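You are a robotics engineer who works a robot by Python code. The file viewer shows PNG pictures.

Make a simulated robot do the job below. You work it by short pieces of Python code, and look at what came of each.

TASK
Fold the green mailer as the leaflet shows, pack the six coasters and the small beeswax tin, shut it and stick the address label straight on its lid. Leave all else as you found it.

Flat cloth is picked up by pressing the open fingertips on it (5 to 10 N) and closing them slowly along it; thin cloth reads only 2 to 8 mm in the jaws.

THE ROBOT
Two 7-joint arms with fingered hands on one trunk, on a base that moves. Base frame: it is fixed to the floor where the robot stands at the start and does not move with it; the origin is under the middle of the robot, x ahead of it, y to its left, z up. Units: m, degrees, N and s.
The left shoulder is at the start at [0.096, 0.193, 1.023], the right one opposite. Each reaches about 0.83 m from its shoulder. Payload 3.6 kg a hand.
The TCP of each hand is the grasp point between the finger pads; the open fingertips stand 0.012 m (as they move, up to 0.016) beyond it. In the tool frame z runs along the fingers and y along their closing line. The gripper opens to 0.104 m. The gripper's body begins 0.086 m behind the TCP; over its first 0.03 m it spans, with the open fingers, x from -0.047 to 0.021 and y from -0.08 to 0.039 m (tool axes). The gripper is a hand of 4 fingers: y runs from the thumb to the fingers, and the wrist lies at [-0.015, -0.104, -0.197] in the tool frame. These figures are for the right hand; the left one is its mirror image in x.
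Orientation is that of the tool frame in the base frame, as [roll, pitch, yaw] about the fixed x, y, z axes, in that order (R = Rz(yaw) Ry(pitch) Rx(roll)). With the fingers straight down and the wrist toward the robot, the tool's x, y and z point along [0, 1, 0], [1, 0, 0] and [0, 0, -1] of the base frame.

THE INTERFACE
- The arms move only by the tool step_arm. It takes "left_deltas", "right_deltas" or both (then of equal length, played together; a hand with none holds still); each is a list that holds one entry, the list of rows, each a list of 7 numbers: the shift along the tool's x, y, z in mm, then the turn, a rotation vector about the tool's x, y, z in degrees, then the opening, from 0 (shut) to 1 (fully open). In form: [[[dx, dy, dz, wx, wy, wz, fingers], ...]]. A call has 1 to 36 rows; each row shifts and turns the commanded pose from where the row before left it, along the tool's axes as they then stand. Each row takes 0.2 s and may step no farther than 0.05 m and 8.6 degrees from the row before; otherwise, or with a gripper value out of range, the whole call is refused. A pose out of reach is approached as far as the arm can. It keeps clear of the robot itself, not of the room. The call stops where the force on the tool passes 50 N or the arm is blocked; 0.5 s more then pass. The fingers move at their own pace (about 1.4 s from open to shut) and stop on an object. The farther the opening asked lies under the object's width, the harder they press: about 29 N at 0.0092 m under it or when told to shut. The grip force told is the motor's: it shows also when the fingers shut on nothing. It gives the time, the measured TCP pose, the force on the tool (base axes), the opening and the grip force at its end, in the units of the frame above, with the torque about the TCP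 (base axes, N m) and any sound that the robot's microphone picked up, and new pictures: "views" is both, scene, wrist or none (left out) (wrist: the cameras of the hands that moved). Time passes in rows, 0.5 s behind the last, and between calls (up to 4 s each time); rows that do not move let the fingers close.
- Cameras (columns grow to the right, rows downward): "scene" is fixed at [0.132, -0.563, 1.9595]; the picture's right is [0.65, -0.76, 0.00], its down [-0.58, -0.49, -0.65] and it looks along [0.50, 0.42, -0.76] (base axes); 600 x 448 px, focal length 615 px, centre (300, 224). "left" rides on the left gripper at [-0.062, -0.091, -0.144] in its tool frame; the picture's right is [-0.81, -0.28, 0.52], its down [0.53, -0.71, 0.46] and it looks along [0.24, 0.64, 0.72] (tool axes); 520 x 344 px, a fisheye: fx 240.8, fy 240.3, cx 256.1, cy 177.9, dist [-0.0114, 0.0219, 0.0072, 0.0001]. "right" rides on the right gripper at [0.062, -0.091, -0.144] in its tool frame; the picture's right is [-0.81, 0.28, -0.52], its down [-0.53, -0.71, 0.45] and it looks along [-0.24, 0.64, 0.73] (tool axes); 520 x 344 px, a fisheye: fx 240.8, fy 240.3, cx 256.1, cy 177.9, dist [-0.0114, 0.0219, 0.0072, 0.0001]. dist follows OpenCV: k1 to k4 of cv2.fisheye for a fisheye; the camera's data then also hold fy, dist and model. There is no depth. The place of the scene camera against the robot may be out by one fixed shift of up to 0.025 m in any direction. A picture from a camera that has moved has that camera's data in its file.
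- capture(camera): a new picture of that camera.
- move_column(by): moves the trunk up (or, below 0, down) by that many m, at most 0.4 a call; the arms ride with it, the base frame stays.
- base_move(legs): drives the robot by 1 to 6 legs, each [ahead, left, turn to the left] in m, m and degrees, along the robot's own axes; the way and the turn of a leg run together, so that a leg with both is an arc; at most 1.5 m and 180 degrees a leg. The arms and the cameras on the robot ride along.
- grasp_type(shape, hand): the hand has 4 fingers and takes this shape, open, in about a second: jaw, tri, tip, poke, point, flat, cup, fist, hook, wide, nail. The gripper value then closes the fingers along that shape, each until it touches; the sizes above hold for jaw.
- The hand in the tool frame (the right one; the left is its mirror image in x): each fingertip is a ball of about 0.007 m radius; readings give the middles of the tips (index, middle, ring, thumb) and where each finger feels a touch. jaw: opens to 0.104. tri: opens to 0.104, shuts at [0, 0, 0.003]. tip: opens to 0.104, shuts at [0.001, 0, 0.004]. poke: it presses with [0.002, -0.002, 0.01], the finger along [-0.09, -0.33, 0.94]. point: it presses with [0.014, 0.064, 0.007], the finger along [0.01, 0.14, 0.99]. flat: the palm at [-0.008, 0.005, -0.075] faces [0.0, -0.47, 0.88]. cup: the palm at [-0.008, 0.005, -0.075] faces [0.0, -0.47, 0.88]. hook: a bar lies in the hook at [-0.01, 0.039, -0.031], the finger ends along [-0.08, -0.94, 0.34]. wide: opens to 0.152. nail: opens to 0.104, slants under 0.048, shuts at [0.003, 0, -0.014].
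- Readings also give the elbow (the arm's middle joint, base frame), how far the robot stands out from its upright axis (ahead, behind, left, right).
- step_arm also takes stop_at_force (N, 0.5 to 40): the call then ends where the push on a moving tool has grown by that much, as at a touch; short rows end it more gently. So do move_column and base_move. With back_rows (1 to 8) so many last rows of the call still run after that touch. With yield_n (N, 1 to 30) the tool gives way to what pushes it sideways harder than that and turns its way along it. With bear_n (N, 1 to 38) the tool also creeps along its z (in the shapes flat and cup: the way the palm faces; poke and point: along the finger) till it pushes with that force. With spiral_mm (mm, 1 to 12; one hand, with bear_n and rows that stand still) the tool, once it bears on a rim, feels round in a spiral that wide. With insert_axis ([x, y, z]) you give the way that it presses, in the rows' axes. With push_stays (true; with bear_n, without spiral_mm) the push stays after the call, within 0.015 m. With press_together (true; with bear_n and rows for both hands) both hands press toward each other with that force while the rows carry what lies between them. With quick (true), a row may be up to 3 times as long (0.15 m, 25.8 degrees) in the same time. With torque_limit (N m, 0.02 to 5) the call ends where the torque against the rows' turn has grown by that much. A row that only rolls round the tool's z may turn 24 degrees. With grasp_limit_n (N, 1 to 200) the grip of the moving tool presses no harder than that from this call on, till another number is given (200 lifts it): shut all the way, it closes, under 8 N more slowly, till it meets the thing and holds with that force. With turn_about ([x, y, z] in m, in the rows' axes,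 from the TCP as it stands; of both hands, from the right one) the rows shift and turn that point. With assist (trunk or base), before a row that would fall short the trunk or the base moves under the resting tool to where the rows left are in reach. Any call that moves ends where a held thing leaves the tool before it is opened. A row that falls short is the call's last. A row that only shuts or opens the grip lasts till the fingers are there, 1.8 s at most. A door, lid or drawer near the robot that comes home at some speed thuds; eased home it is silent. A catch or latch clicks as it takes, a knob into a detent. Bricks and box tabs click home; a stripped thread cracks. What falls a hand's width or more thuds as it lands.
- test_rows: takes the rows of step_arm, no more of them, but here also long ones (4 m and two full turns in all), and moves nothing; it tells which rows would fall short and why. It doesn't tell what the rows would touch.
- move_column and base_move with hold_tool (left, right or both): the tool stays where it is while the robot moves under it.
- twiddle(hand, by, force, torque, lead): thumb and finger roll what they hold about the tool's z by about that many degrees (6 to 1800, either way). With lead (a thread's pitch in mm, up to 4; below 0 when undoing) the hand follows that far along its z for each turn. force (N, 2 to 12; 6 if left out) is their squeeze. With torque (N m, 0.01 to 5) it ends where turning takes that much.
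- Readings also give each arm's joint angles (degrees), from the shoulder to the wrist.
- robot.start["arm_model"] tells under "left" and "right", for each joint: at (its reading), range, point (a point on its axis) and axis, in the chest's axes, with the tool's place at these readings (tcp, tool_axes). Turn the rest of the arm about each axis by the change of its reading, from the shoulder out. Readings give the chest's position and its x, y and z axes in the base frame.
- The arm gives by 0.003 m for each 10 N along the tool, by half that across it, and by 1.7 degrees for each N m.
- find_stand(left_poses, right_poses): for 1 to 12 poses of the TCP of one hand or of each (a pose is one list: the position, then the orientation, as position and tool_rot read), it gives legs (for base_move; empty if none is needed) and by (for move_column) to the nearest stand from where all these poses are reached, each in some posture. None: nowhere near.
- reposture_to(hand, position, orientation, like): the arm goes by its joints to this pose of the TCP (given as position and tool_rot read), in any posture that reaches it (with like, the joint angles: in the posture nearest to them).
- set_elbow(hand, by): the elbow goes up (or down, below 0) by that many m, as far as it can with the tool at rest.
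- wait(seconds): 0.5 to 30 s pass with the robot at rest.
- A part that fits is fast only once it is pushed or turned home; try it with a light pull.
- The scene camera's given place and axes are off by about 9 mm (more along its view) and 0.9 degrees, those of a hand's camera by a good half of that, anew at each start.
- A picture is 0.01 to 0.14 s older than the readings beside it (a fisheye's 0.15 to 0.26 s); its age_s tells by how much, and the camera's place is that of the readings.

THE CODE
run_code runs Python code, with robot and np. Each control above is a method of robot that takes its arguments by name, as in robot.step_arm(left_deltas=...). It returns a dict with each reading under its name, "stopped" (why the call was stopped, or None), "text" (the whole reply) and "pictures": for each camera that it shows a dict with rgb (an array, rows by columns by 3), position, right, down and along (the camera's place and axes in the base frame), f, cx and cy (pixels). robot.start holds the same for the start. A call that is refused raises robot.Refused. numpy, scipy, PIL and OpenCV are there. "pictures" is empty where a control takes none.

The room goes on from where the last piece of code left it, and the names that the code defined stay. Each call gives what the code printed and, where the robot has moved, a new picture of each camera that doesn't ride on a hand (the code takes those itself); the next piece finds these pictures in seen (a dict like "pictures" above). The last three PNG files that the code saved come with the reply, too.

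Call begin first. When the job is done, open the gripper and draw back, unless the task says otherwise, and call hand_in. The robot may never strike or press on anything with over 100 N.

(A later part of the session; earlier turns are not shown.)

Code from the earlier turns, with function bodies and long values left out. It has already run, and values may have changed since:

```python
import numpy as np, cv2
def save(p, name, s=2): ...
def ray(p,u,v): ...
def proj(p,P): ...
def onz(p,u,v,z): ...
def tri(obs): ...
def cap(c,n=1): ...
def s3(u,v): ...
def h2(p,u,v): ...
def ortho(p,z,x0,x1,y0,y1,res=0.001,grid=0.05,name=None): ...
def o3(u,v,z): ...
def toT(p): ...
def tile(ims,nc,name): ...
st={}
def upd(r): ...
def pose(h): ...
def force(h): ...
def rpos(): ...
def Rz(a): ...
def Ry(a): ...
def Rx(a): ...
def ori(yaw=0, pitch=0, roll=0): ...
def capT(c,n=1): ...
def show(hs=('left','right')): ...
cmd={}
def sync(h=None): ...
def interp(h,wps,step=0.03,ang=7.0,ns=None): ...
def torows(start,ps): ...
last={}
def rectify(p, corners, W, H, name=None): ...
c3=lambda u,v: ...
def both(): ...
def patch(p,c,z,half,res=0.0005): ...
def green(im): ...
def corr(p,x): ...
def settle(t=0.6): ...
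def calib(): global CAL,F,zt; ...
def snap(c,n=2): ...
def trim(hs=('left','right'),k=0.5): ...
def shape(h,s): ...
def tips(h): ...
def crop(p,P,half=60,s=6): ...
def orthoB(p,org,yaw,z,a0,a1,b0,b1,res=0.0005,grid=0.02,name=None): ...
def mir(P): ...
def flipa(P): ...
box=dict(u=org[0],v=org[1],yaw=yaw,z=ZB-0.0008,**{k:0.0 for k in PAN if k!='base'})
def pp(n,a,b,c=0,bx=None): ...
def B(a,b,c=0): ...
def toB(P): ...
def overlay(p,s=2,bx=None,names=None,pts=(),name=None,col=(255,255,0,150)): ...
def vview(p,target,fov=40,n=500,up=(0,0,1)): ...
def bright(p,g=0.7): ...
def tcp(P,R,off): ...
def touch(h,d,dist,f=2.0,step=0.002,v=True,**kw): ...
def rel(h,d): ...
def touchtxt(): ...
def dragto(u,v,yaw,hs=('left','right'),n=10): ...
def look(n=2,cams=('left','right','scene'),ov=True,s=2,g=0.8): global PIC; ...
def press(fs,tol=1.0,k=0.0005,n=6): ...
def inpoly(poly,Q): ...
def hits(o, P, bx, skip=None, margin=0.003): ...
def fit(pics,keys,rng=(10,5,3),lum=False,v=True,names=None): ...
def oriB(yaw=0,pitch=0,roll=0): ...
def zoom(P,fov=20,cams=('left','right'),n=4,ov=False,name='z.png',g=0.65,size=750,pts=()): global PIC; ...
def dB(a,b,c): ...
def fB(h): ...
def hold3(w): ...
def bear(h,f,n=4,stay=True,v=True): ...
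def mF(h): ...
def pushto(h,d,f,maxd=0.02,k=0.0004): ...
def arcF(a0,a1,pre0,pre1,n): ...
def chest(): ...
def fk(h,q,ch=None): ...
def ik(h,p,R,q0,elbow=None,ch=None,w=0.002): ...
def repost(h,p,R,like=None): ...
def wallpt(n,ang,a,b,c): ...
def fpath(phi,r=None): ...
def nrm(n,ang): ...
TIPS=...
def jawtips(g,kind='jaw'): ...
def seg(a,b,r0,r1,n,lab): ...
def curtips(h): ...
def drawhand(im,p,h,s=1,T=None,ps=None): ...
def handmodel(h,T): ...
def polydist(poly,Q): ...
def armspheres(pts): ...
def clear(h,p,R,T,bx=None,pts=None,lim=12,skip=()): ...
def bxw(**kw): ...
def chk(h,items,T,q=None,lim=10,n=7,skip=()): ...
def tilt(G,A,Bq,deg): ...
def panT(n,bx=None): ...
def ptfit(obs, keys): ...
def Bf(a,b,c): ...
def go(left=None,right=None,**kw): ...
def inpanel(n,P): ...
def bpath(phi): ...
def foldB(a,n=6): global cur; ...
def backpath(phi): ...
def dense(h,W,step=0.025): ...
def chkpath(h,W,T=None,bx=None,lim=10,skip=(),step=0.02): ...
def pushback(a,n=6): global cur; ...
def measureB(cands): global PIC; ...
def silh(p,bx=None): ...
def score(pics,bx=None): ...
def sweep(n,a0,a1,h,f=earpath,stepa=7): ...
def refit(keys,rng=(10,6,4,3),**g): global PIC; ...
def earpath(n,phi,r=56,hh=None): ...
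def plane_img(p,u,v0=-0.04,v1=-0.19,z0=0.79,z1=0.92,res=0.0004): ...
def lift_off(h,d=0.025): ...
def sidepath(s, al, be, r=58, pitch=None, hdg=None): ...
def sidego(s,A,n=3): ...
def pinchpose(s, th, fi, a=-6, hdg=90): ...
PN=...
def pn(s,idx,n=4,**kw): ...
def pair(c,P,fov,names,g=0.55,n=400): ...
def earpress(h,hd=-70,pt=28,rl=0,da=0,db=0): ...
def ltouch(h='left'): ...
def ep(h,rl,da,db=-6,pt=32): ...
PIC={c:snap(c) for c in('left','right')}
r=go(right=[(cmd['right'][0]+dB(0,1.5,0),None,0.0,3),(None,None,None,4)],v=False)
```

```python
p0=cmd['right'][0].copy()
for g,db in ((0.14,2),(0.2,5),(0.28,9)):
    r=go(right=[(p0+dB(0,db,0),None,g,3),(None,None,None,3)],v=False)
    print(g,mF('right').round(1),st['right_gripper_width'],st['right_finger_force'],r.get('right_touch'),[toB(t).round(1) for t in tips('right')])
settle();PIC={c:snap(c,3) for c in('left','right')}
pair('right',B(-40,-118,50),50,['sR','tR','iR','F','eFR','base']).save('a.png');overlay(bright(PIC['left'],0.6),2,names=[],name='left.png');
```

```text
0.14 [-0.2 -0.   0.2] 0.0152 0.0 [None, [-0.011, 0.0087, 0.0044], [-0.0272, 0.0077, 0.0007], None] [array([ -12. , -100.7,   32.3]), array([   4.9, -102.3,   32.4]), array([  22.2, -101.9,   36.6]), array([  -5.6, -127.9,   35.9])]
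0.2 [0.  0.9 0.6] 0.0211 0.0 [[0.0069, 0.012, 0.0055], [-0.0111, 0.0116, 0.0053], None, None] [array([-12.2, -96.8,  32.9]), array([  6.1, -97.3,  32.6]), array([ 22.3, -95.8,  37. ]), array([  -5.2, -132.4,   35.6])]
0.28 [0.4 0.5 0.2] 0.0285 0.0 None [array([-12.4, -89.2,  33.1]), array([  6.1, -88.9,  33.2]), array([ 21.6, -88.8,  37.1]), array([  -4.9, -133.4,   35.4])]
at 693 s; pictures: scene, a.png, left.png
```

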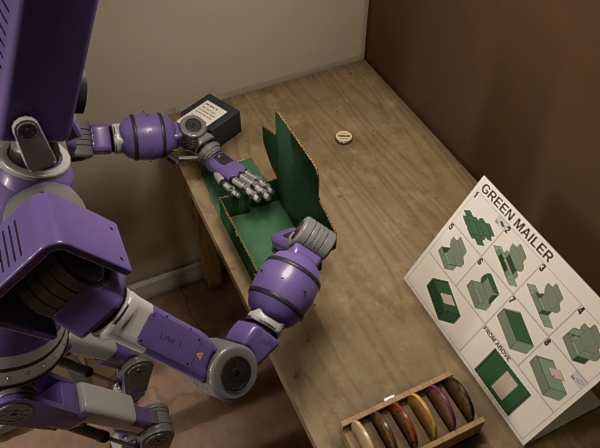

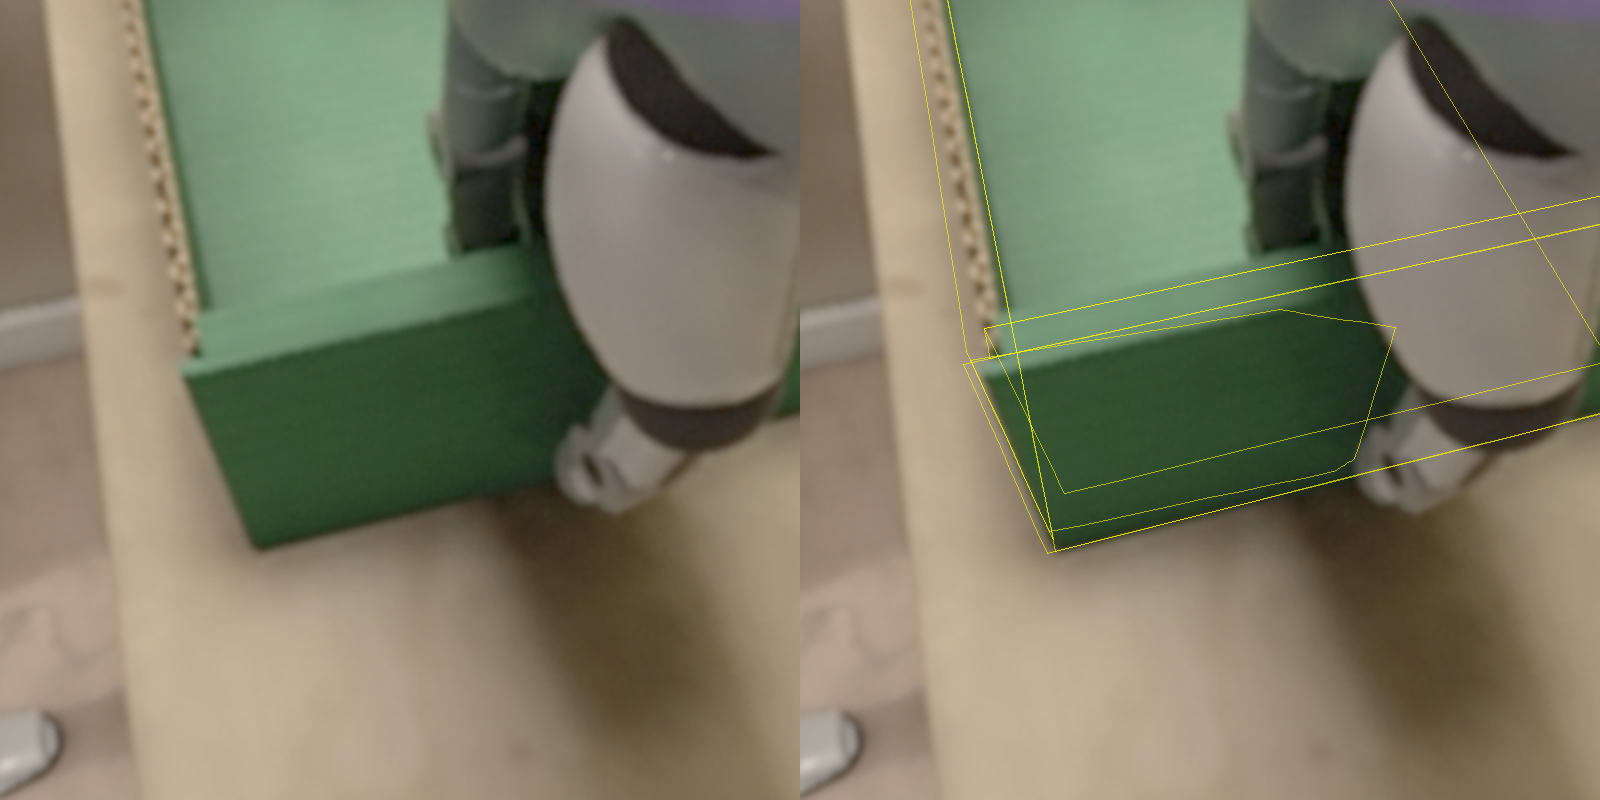

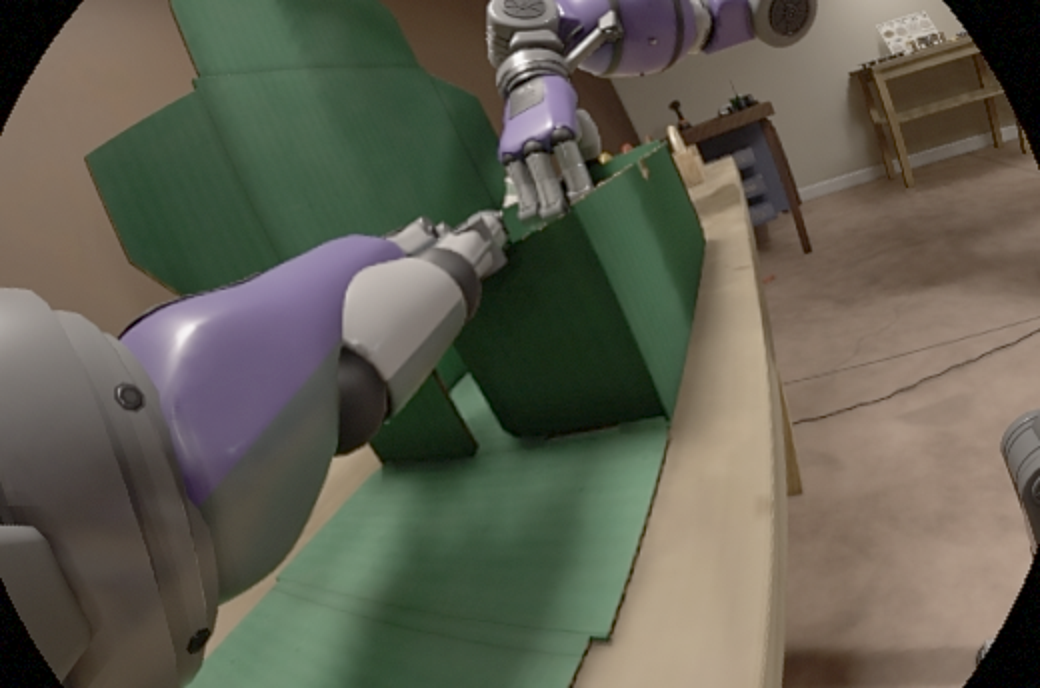

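```python
def pinch_at(s,h,sm=4.0,w0=0.3,a=-6,so=8):
    hh='left' if s>0 else 'right'
    R=oriB(-s*90,0)
    r=go(**{hh:[(B(a,s*(120.5-sm-so),h+3),R,w0,3),(None,None,None,2)]},v=False,step=0.006,stop_at_force=10);print('down',mF(hh).round(1),r['stopped'],toB(pose(hh)[0]).round(1),r.get(hh+'_touch'))
    return r
def squeeze(s,db=8):
    hh='left' if s>0 else 'right'
    p=cmd[hh][0]
    r=go(**{hh:[(p+dB(0,s*db,0),None,0.05,5),(None,None,0.0,2),(None,None,None,4)]},v=False)
    T=np.array(st[hh+'_fingertips'])*1000
    print('sq',mF(hh).round(1),st[hh+'_gripper_width'],st[hh+'_finger_force'],'sep',(T[:3,1]-T[3,1]).round(1),r.get(hh+'_touch'),[toB(t).round(1) for t in tips(hh)])
    print([l for l in r['text'].split('\n') if l.split(':')[0] not in KN])
    return r
KN=set(l.split(':')[0] for l in last['r']['text'].split('\n'))|{'left_touch','right_touch'}
pinch_at(-1,18)
squeeze(-1);
```

```text
down [-0.   0.8  0.6] None [  -6.3 -108.6   19.7] [None, [-0.0108, 0.0168, 0.0065], None, None]
sq [-0.1  2.5 -0.2] 0.0126 28.7 sep [18.1 19.9 18.7] [[0.0065, 0.0078, 0.0033], [-0.0101, 0.0081, 0.0035], [-0.0277, 0.0078, -0.0008], [0.0011, -0.0011, 0.0002]] [array([ -12.7, -104.2,   18.2]), array([   4.7, -102.5,   17.8]), array([  21.7, -103.8,   21.6]), array([  -7.3, -122.4,   21. ])]
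[]
at 697 s; pictures: scene
```

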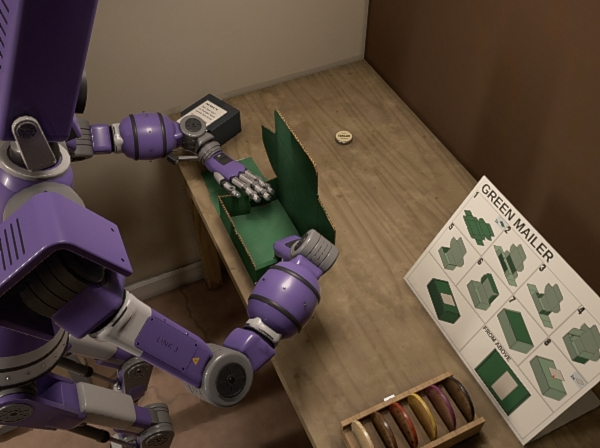

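```python
go(left=[(cmd['left'][0]+dB(0,0,25),None)],step=0.008,v=False)
go(left=[(B(-15,110,125),oriB(-78,22))],step=0.02,v=False)
shape('left','fist')
refit(['u','v','yaw','B','eBL'],rng=(8,6,4,3),tR=90,iR=90,B=87,eBL=75)
overlay(bright(PIC['left'],0.6),2,name='left.png');
pair('left',B(-30,-110,20),25,['sR','iR','F','base'],g=0.5).save('a.png')
print(st['left_fingertips'])
```

```text
fit {'u': 0.6786, 'v': 0.4175, 'yaw': -5.7, 'B': 91.8, 'eBL': 86.8} n 332 med 0.43 {'B': 18, 'eBL': 18}
[[-0.006, -0.0048, -0.0581], [0.0101, -0.0067, -0.0584], [0.0244, -0.0102, -0.0627], [-0.0203, 0.0179, -0.0196]]
at 702 s; pictures: scene, left.png, a.png
```

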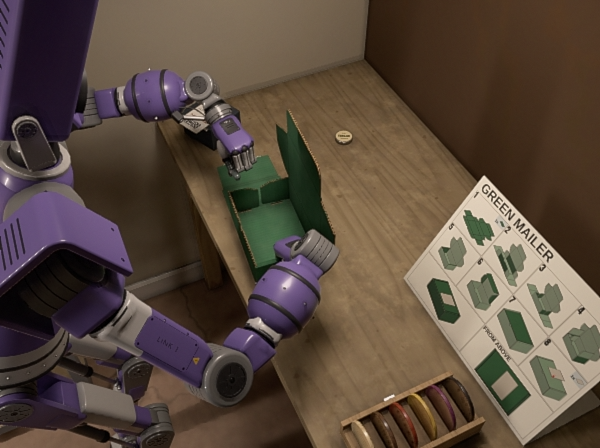

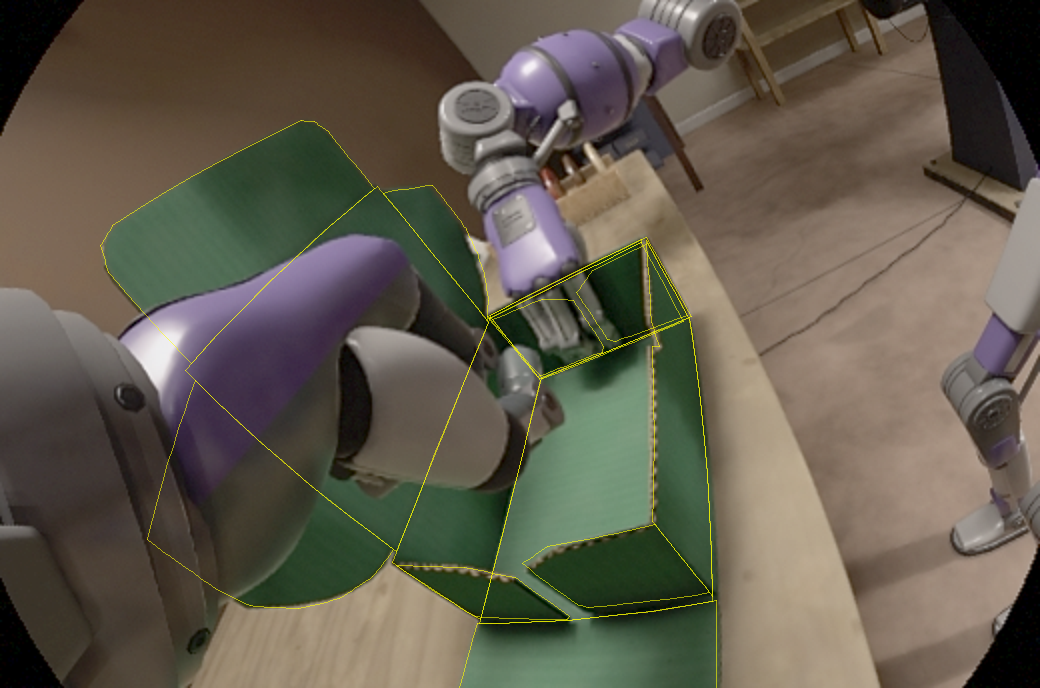

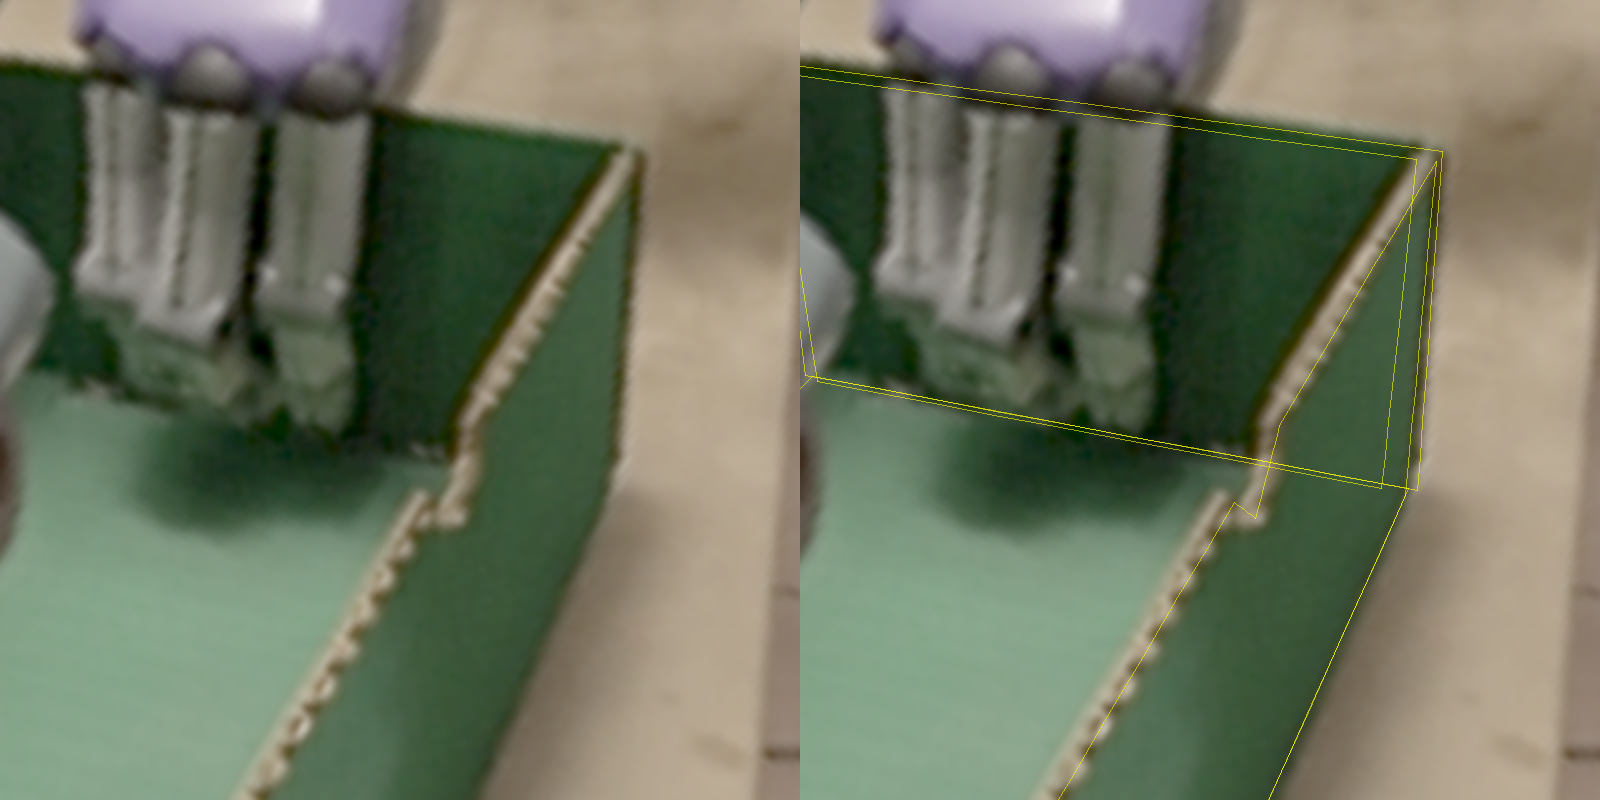

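```python
box.update(F=90)
TIPS['fist']=[[6,-4.8,-58.1],[-10.1,-6.7,-58.4],[-24.4,-10.2,-62.7],[20.3,17.9,-19.6]]
for hd,pt,rl,P in [(-92,18,0,B(3,-10,58)),(-90,15,-8,B(-15,-10,50)),(-90,10,-8,B(-15,-15,40)),(-90,10,0,B(-3,-15,40)),(-88,5,0,B(0,-20,35))]:
    R=oriB(hd,pt,rl);print('cam',toB(P+R@np.array([-0.062,-0.091,-0.144])).round())
    chk('left',[(f'{hd} {pt}',P,R,None)],TIPS['fist'],lim=15)
print(toB(pose('right')[0]),st['right_elbow'])
```

```text
cam [-54. 123. 167.]
-92 18 ikerr 0 [ 61  27 -39  77 -86  77 105] elb [0.45 0.68 1.01] wL/wrist:-3 wL/cuff:11 lid/wrist:13 lid/cuff:14
cam [-60. 115. 173.]
-90 15 ikerr 0 [ 61  26 -41  77 -87  80 113] elb [0.45 0.68 1.01] wL/wrist:-2 lid/wrist:9 wL/cuff:14
cam [-59. 100. 173.]
-90 10 ikerr 0 [ 62  25 -44  77 -91  80 116] elb [0.46 0.67 1.02] wL/wrist:-3 lid/wrist:0 tuck/wrist:4 lid/cuff:13 wL/cuff:15
cam [-65. 100. 166.]
-90 10 ikerr 0 [ 61  27 -43  81 -94  75 113] elb [0.45 0.68 1.01] wL/wrist:10 lid/wrist:12 tuck/wrist:14
cam [-66.  81. 171.]
-88 5 ikerr 0 [  62   26  -46   83 -100   74  119] elb [0.45 0.67 1.01] lid/wrist:12 tuck/wrist:12 wL/wrist:12
[  -6.609  -118.3104   19.4   ] [0.4088, -0.1278, 0.9859]
at 702 s; pictures: none, as the robot has not moved
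```

```python
R=oriB(-90,10,3)
go(left=[(B(-5,60,115),R),(B(-3,0,105),R),(B(-3,-5,48),R)],step=0.02,stop_at_force=6)
settle();PB=snap('left',6);PIC={'left':PB}
pair('left',B(-45,-112,10),14,['sR','iR','F','base'],g=0.5).save('a.png')
pair('left',B(40,-112,10),14,['sR','iR','B','base'],g=0.5).save('b.png')
overlay(bright(PB,0.7),2,names=[],name='left.png');
```

```text
left p [0.6743 0.414  0.8483] z [ 0.04 -0.18 -0.98] y [-0.11 -0.98  0.17] F [-0.6 -0.1  0.2] w 0.0958 gf 0.1 elb [0.44 0.69 1.01] q [ 60  30 -43  85 -94  73 112]
  err left [-0.7928  1.1725 -0.7   ] 0.2
at 710 s; pictures: scene, a.png, b.png, left.png
```

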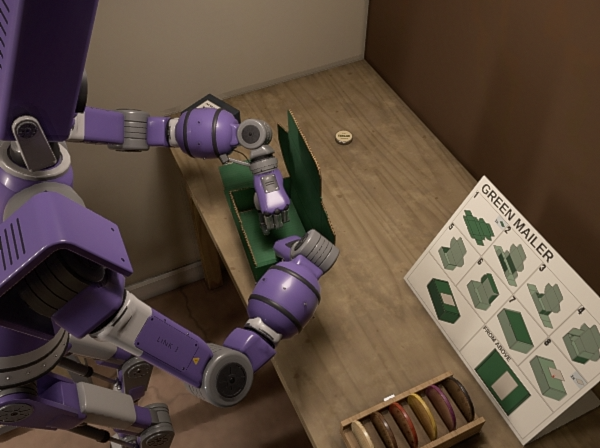

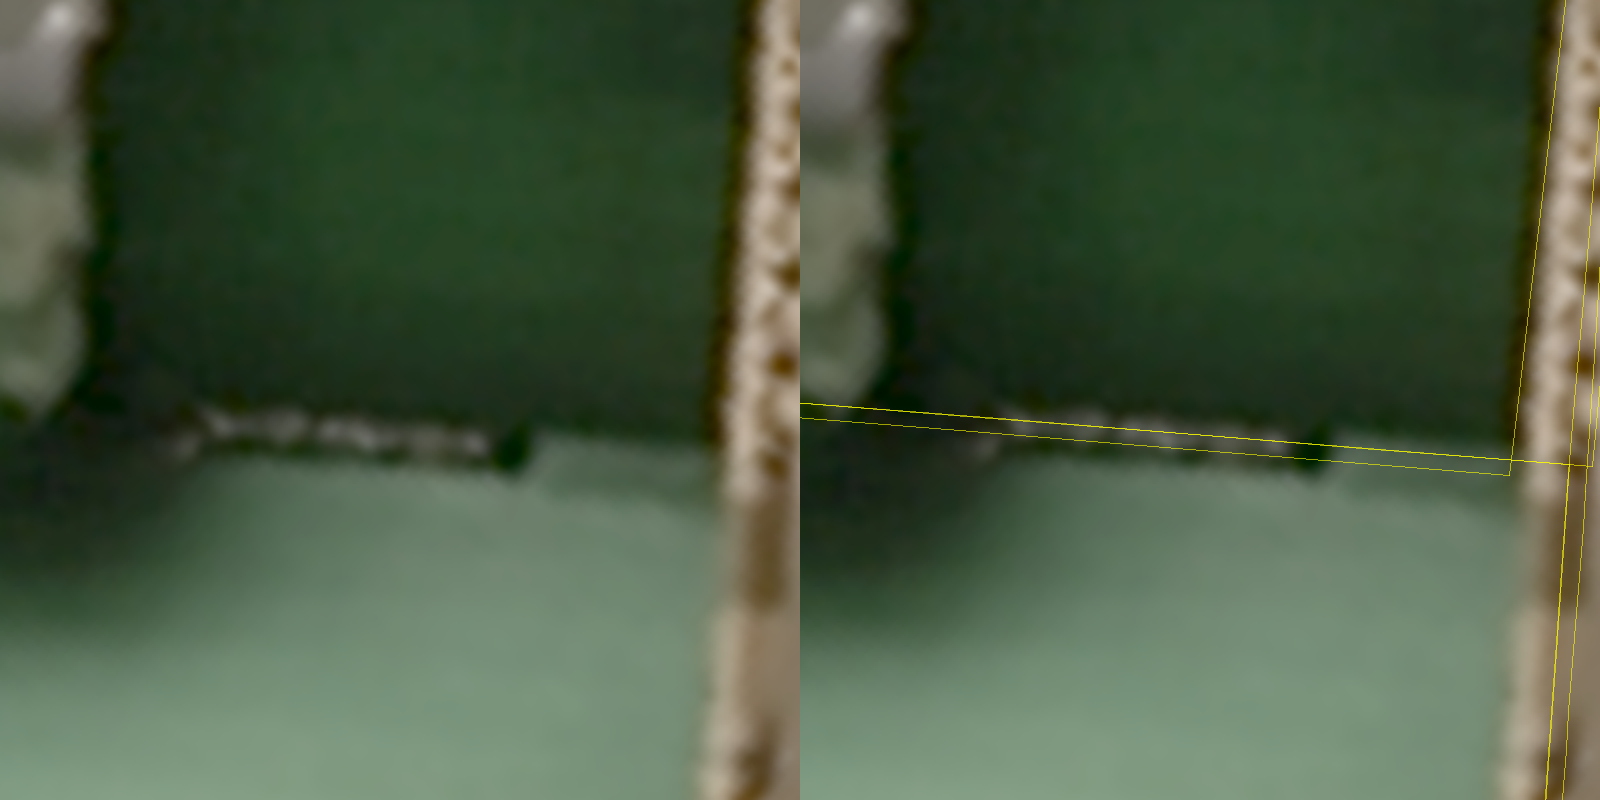

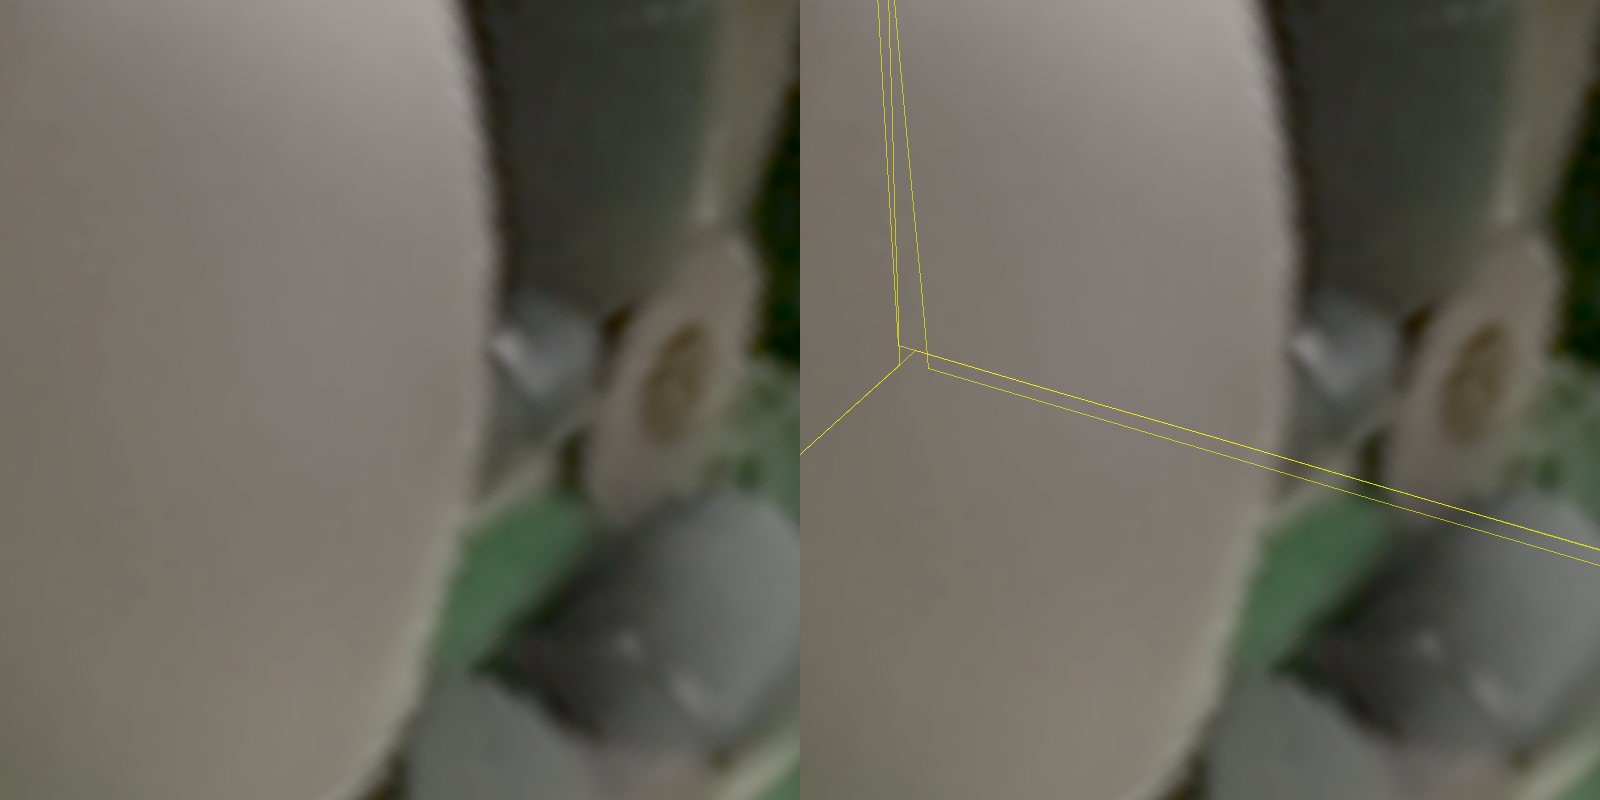

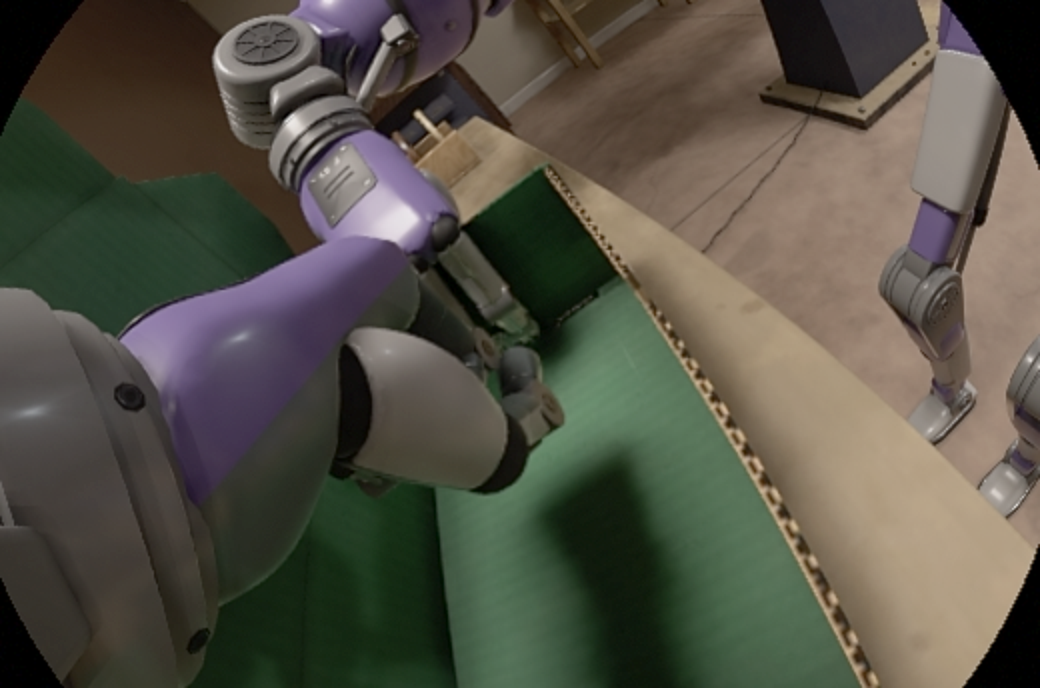

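```python
go(left=[(B(-3,0,105),None),(B(-15,110,135),oriB(-75,22))],step=0.025,v=False)
shape('left','flat')
p,R=earpress(100,-68,32,-9,da=-1,db=-6)
go(left=[(p+dB(0,0,20),R),(p,R)],step=0.02,v=False);trim(['left'])
refit(['u','v','yaw','B'],rng=(6,4,3))
ep(84,-9,-1);ep(80,-9,-1);ep(78,-9,-1)
settle();PIC={c:snap(c) for c in('left','right')}
pair('right',B(0,117,70),30,['F','B','eFL','eBL']).save('a.png');overlay(bright(PIC['left'],0.7),2,name='left.png');
```

```text
fit {'u': 0.6758, 'v': 0.4172, 'yaw': -4.0, 'B': 91.6} n 318 med 0.54 {'B': 15}
84 -9 -1 [1.3 0.1 2.8] [-0.2  0.4  0.1] left_touch: [-, -, [0.034, 0.0712, -0.0422], [-0.0358, 0.0406, -0.0476]] [83.2, 80.3, 77.9, 83.8]
80 -9 -1 [-0.2 -0.2  6.7] [0.4 0.4 0.2] left_touch: [-, -, [0.0343, 0.0709, -0.0434], [-0.0355, 0.0422, -0.0492]] [81.7, 78.8, 73.4, 83.7]
78 -9 -1 [-1.   0.2  8.5] [0.6 0.4 0.2] left_touch: [-, -, [0.0336, 0.0712, -0.0423], [-0.0359, 0.0416, -0.0478]] [82.9, 80.1, 80.1, 84.8]
at 721 s; pictures: scene, a.png, left.png
```

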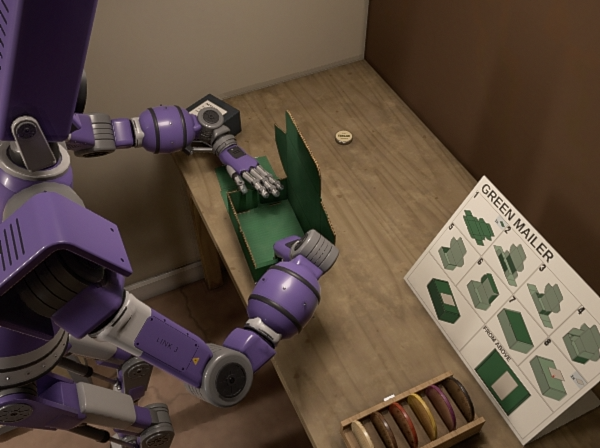

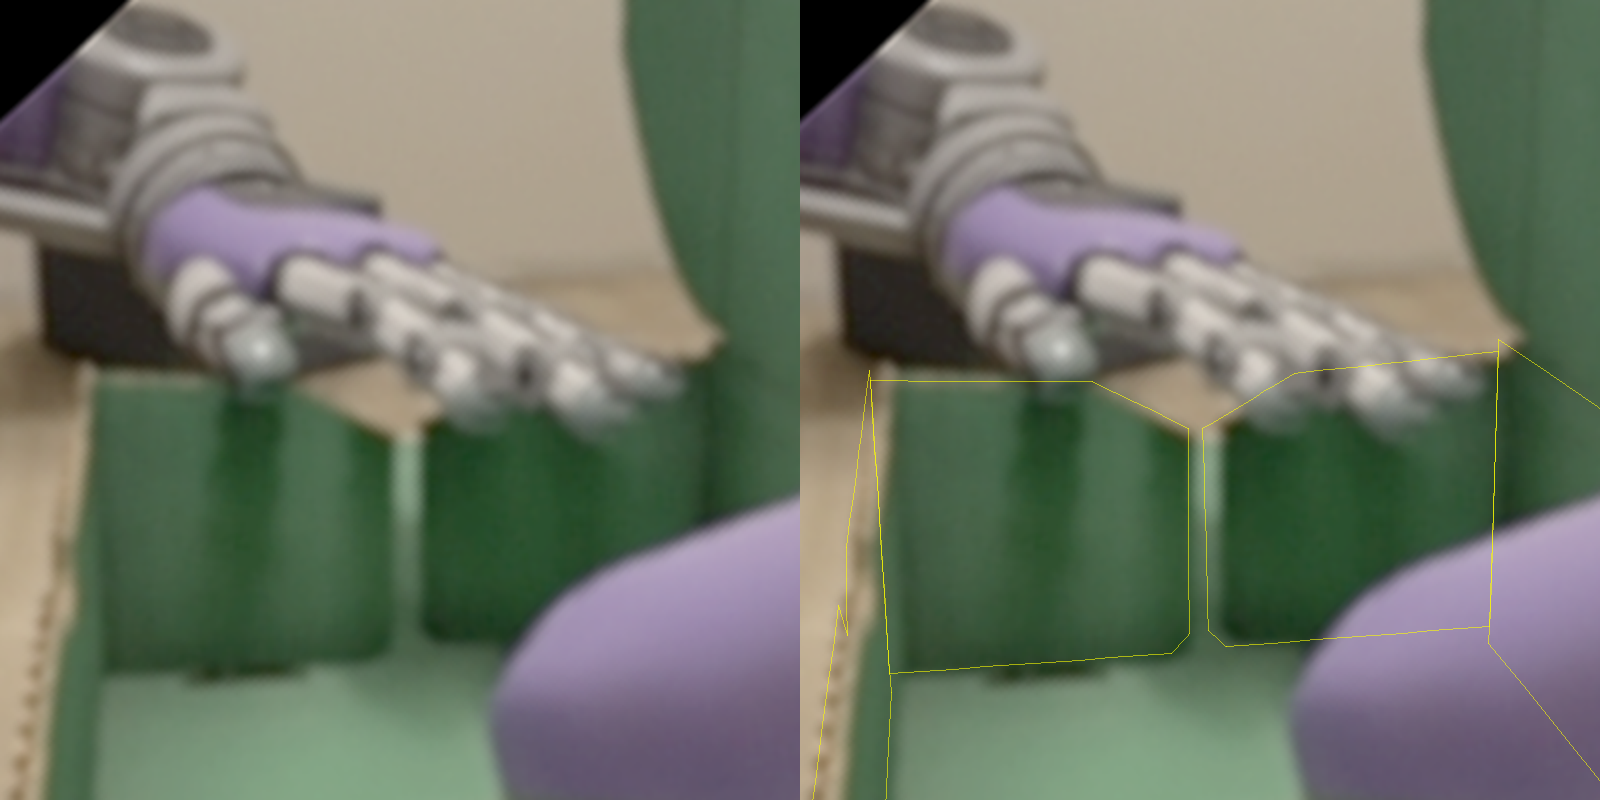

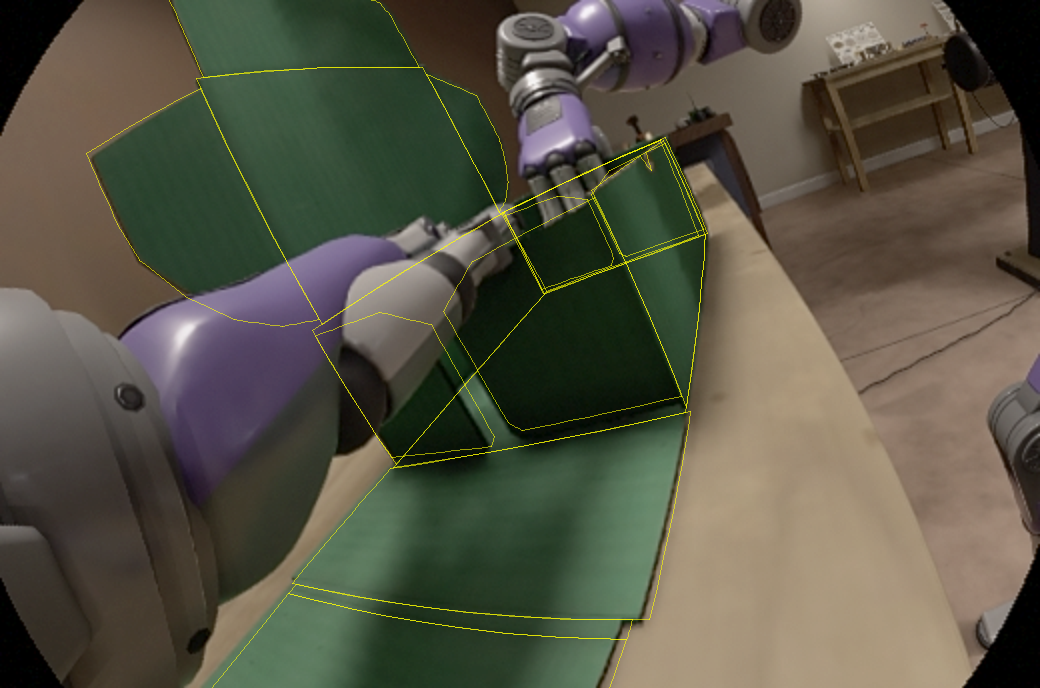

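```python
def news(r):
    L=[l for l in r['text'].split('\n') if l.split(':')[0] not in KN]
    if L: print('NEWS',L)
p0=cmd['right'][0].copy()
for g,db in ((0.14,2),(0.22,6),(0.32,11)):
    r=go(right=[(p0+dB(0,db,0),None,g,3),(None,None,None,3)],v=False);news(r)
    print(g,mF('right').round(1),mF('left').round(1),r.get('right_touch'),[toB(t).round(1) for t in tips('right')])
r=go(right=[(p0+dB(0,8,100),None)],step=0.015,v=False);news(r)
go(right=[(B(-10,-150,130),oriB(82,20))],step=0.02,v=False)
shape('right','flat')
refit(['u','v','yaw','B','sR'],rng=(6,4,3),tR=70,iR=98)
overlay(bright(PIC['right'],0.7),2,name='right.png');
overlay(vview(bright(PIC['scene'],0.7),B(0,0,60),22,500),2,names=[],name='scene.png');
```

```text
0.14 [-0.3 -0.5 -0.1] [0.9 0.1 7.5] [[0.0055, 0.0064, 0.004], None, None, [0.0, -0.0055, 0.0017]] [array([ -14.6, -104.5,   16. ]), array([   1.7, -100.9,   17. ]), array([  18. , -104.5,   20.6]), array([  -7.4, -127.7,   17.7])]
0.22 [-0.  -0.1  0. ] [ 0.5 -0.2  7.8] [[0.0075, 0.0106, 0.0046], None, None, [-0.0005, -0.0092, 0.0024]] [array([-16.8, -96.6,  17.5]), array([  0.9, -95.2,  17.3]), array([ 16.9, -97.8,  20.8]), array([  -7.8, -130.2,   19.7])]
0.32 [0.  0.5 0.2] [ 1.2 -0.2  8.4] [[0.0054, 0.0183, 0.006], None, None, None] [array([-17.2, -81.4,  16.4]), array([ -0.6, -80.3,  17.2]), array([ 14.9, -79. ,  21.2]), array([  -7.3, -129. ,   17.9])]
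fit {'u': 0.6744, 'v': 0.4146, 'yaw': -4.8, 'B': 91.6, 'sR': 87.0} n 348 med 0.75 {'B': 10, 'sR': 25}
at 733 s; pictures: scene, right.png, scene.png
```

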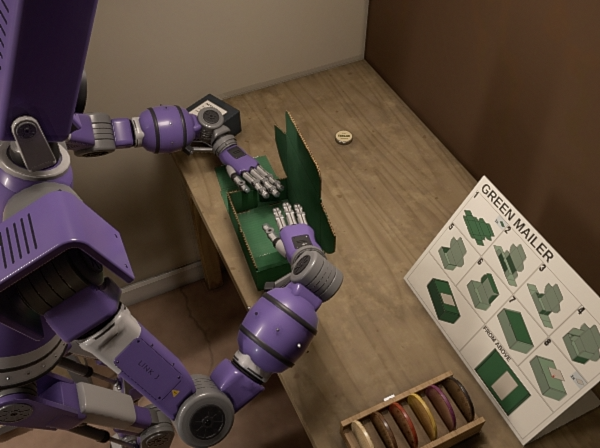

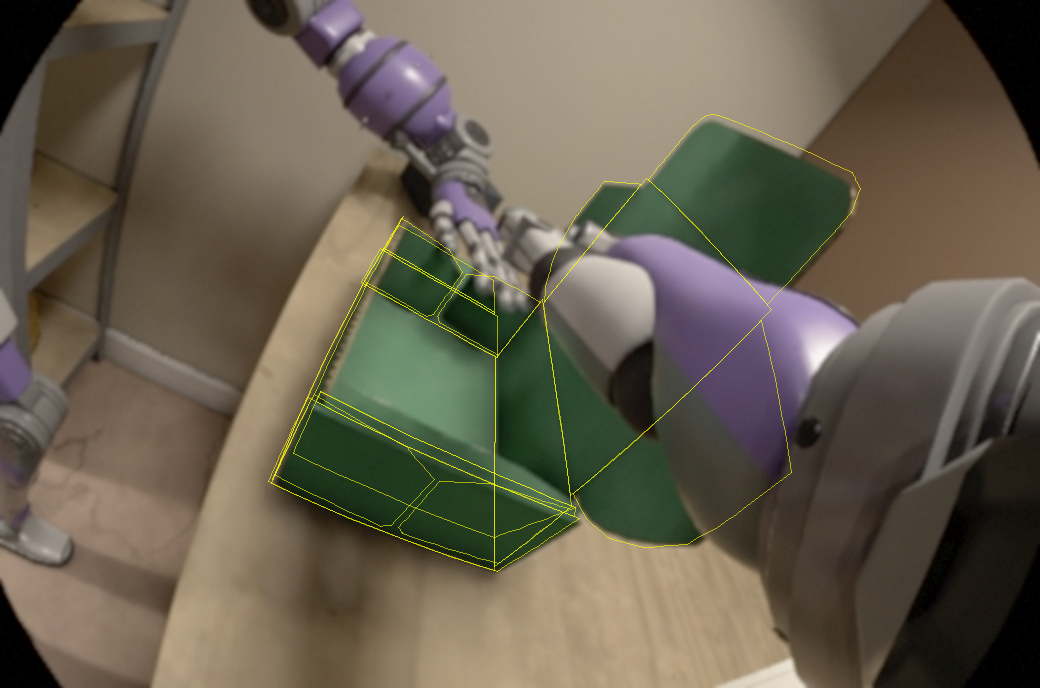

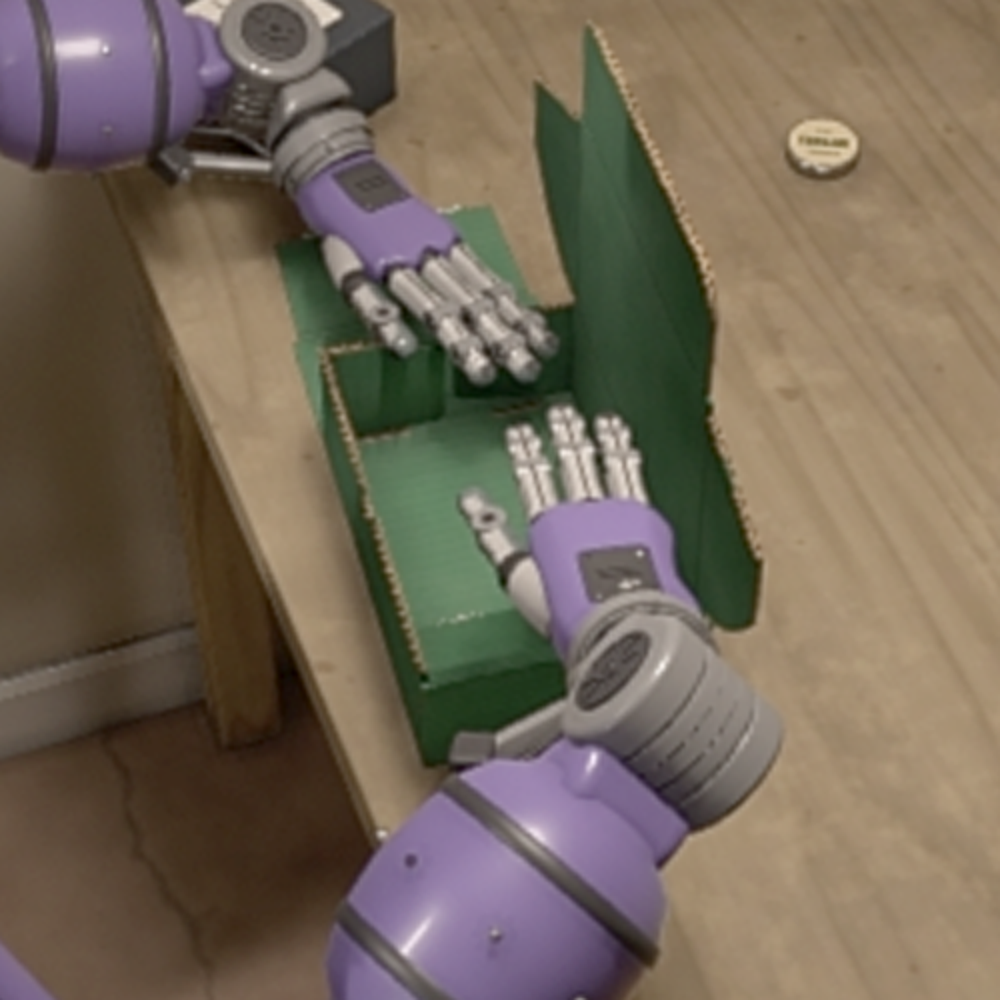

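```python
refit(['sR','iR'],rng=(8,6,4,3),tR=40,iR=82,sR=87)
overlay(vview(bright(PIC['scene'],0.7),B(0,-90,60),14,400),2,names=['sR','tR','iR'],name='scene.png');
shape('right','jaw')
PN[3]=((-13,66),(58,92),(90,90))
p,R,g=pinchpose(-1,*PN[3][:2])
go(right=[(p+dB(0,-10,35),R,g,6),(p,R,g)],step=0.02,v=False)
pn(-1,[4,5],stop_at_force=12);news(last['r']);print(mF('left'))
pn(-1,[6],stop_at_force=12);news(last['r']);print(mF('left'))
```

```text
fit {'sR': 86.8, 'iR': 90.0} n 363 med 0.75 {'sR': 22, 'iR': 33}
(90, 131) [ 0.2  0.2 -0.1] w 0.0448 gf 0.1 ['left_touch: [-, -, [0.0337, 0.0668, -0.0468], [-0.0337, 0.0433, -0.0479]]'] None
[ 0.4374 -0.0641  6.86  ]
(90, 150) [ 0.1 -2.3  1.5] w 0.0278 gf 1.7 ['left_touch: [-, -, [0.0332, 0.0652, -0.045], [-0.0344, 0.0434, -0.0471]]', 'right_touch: [-, -, [-0.0274, 0.0116, 0.0017], [0.0007, -0.0146, 0.0029]]'] None
[ 0.9509 -0.223   9.05  ]
at 742 s; pictures: scene, scene.png
```

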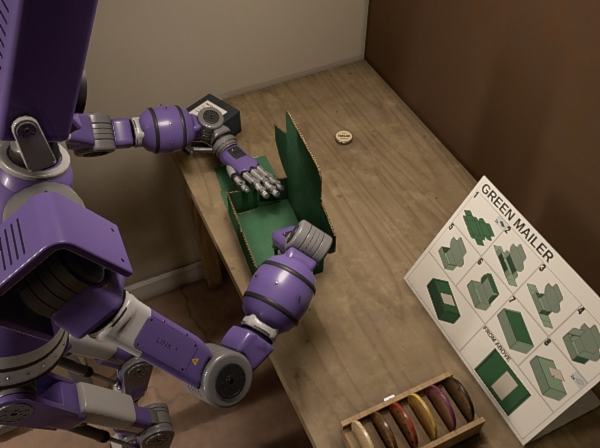

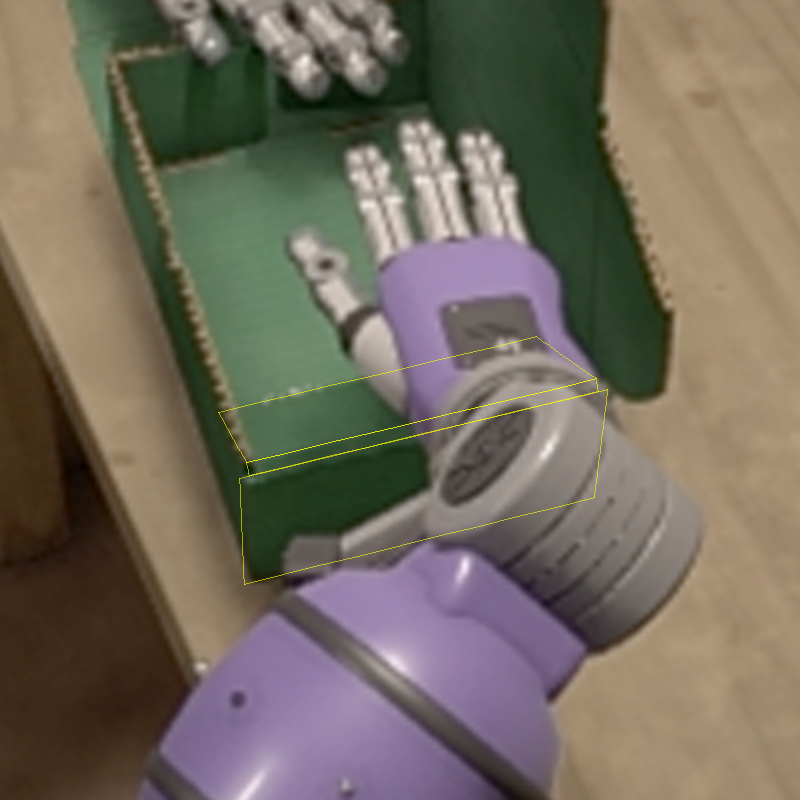

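```python
def pz(s,th,fi,n=4,hdg=95,f=12,**kw):
    h='left' if s>0 else 'right'
    r=go(**{h:[pinchpose(s,th,fi,hdg=hdg)+(n,),(None,None,None,3)]},step=0.006,v=False,stop_at_force=f,**kw);news(r)
    T=np.array(st[h+'_fingertips'])*1000
    print(th,fi,'F',mF(h).round(1),'other',mF('left' if s<0 else 'right').round(1),'w',st[h+'_gripper_width'],'gf',st[h+'_finger_force'],'sep',(T[:3,1]-T[3,1]).round(1),r['stopped'],'\n   ',r.get(h+'_touch'),[toB(t).round(1) for t in tips(h)])
pz(-1,(-8,30),(24,33))
pz(-1,(-7,24),(15,30),grasp_limit_n=6)
pz(-1,(-7,17),(14,23))
```

```text
(-8, 30) (24, 33) F [-0.1 -1.8  0.4] other [0.8 0.1 6.9] w 0.0156 gf 2.9 sep [23.6 23.6 22.3] None 
    [[0.0065, 0.0079, 0.0035], None, [-0.0272, 0.0061, -0.0007], [0.0001, -0.0025, 0.0019]] [array([-14.9, -99.5,  31.8]), array([  3.1, -98.1,  32.5]), array([ 18.4, -98.4,  34.9]), array([  -6.4, -122.6,   31.6])]
(-7, 24) (15, 30) F [0.4 4.3 4.7] other [0.6 0.4 7.4] w 0.0125 gf 5.7 sep [21.7 21.1 20.5] None 
    [[0.0059, 0.0085, 0.0021], [-0.0103, 0.0058, 0.0016], [-0.0277, 0.0071, -0.0005], [-0.0003, -0.0017, 0.0027]] [array([ -12.8, -102.3,   31.1]), array([   3.8, -101.7,   31.7]), array([  19. , -101.7,   34.2]), array([  -4.9, -123.3,   27.8])]
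(-7, 17) (14, 23) F [-0.3  5.5 11. ] other [ 0.3 -0.   7.7] w 0.0128 gf 6.1 sep [21.7 21.1 19.7] None 
    [[0.0104, 0.0242, -0.052], [-0.0103, 0.0066, 0.0026], [-0.0268, 0.0058, -0.0007], [0.0003, -0.002, 0.0034]] [array([ -14.3, -101.5,   26.9]), array([   2.3, -100.9,   27.5]), array([  19.2, -101.6,   29.6]), array([  -6.4, -122.5,   23.5])]
at 747 s; pictures: scene
```

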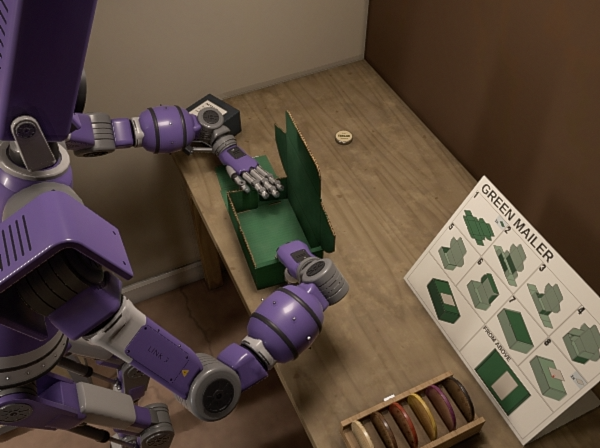

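```python
pz(-1,(-6,18),(15,21.2))
pz(-1,(-6,13),(15,16.2))
```

```text
(-6, 18) (15, 21.2) F [0.6 2.9 5. ] other [ 0.2 -0.   6.6] w 0.0118 gf 6.2 sep [21.3 20.9 18.9] None 
    [[0.0069, 0.0074, 0.0036], [-0.0102, 0.0062, 0.002], [-0.028, 0.0057, -0.0014], [0.0, -0.0016, 0.0031]] [array([ -15.7, -101.4,   22. ]), array([   2.9, -100.3,   22.8]), array([  19.6, -101.3,   25.4]), array([  -5.8, -121.9,   20.2])]
(-6, 13) (15, 16.2) F [-0.2  4.   5.3] other [ 0.8 -0.   7.1] w 0.0128 gf 6.1 sep [20.5 19.9 18.9] None 
    [[0.0061, 0.0082, 0.0028], [-0.0092, 0.0068, 0.0023], [-0.0277, 0.0047, -0.0011], [0.0, -0.0019, 0.0028]] [array([ -14. , -102.9,   18.5]), array([   2.6, -102.1,   18.3]), array([  19.7, -102.1,   21.4]), array([  -5.7, -122.7,   16.1])]
at 751 s; pictures: scene
```

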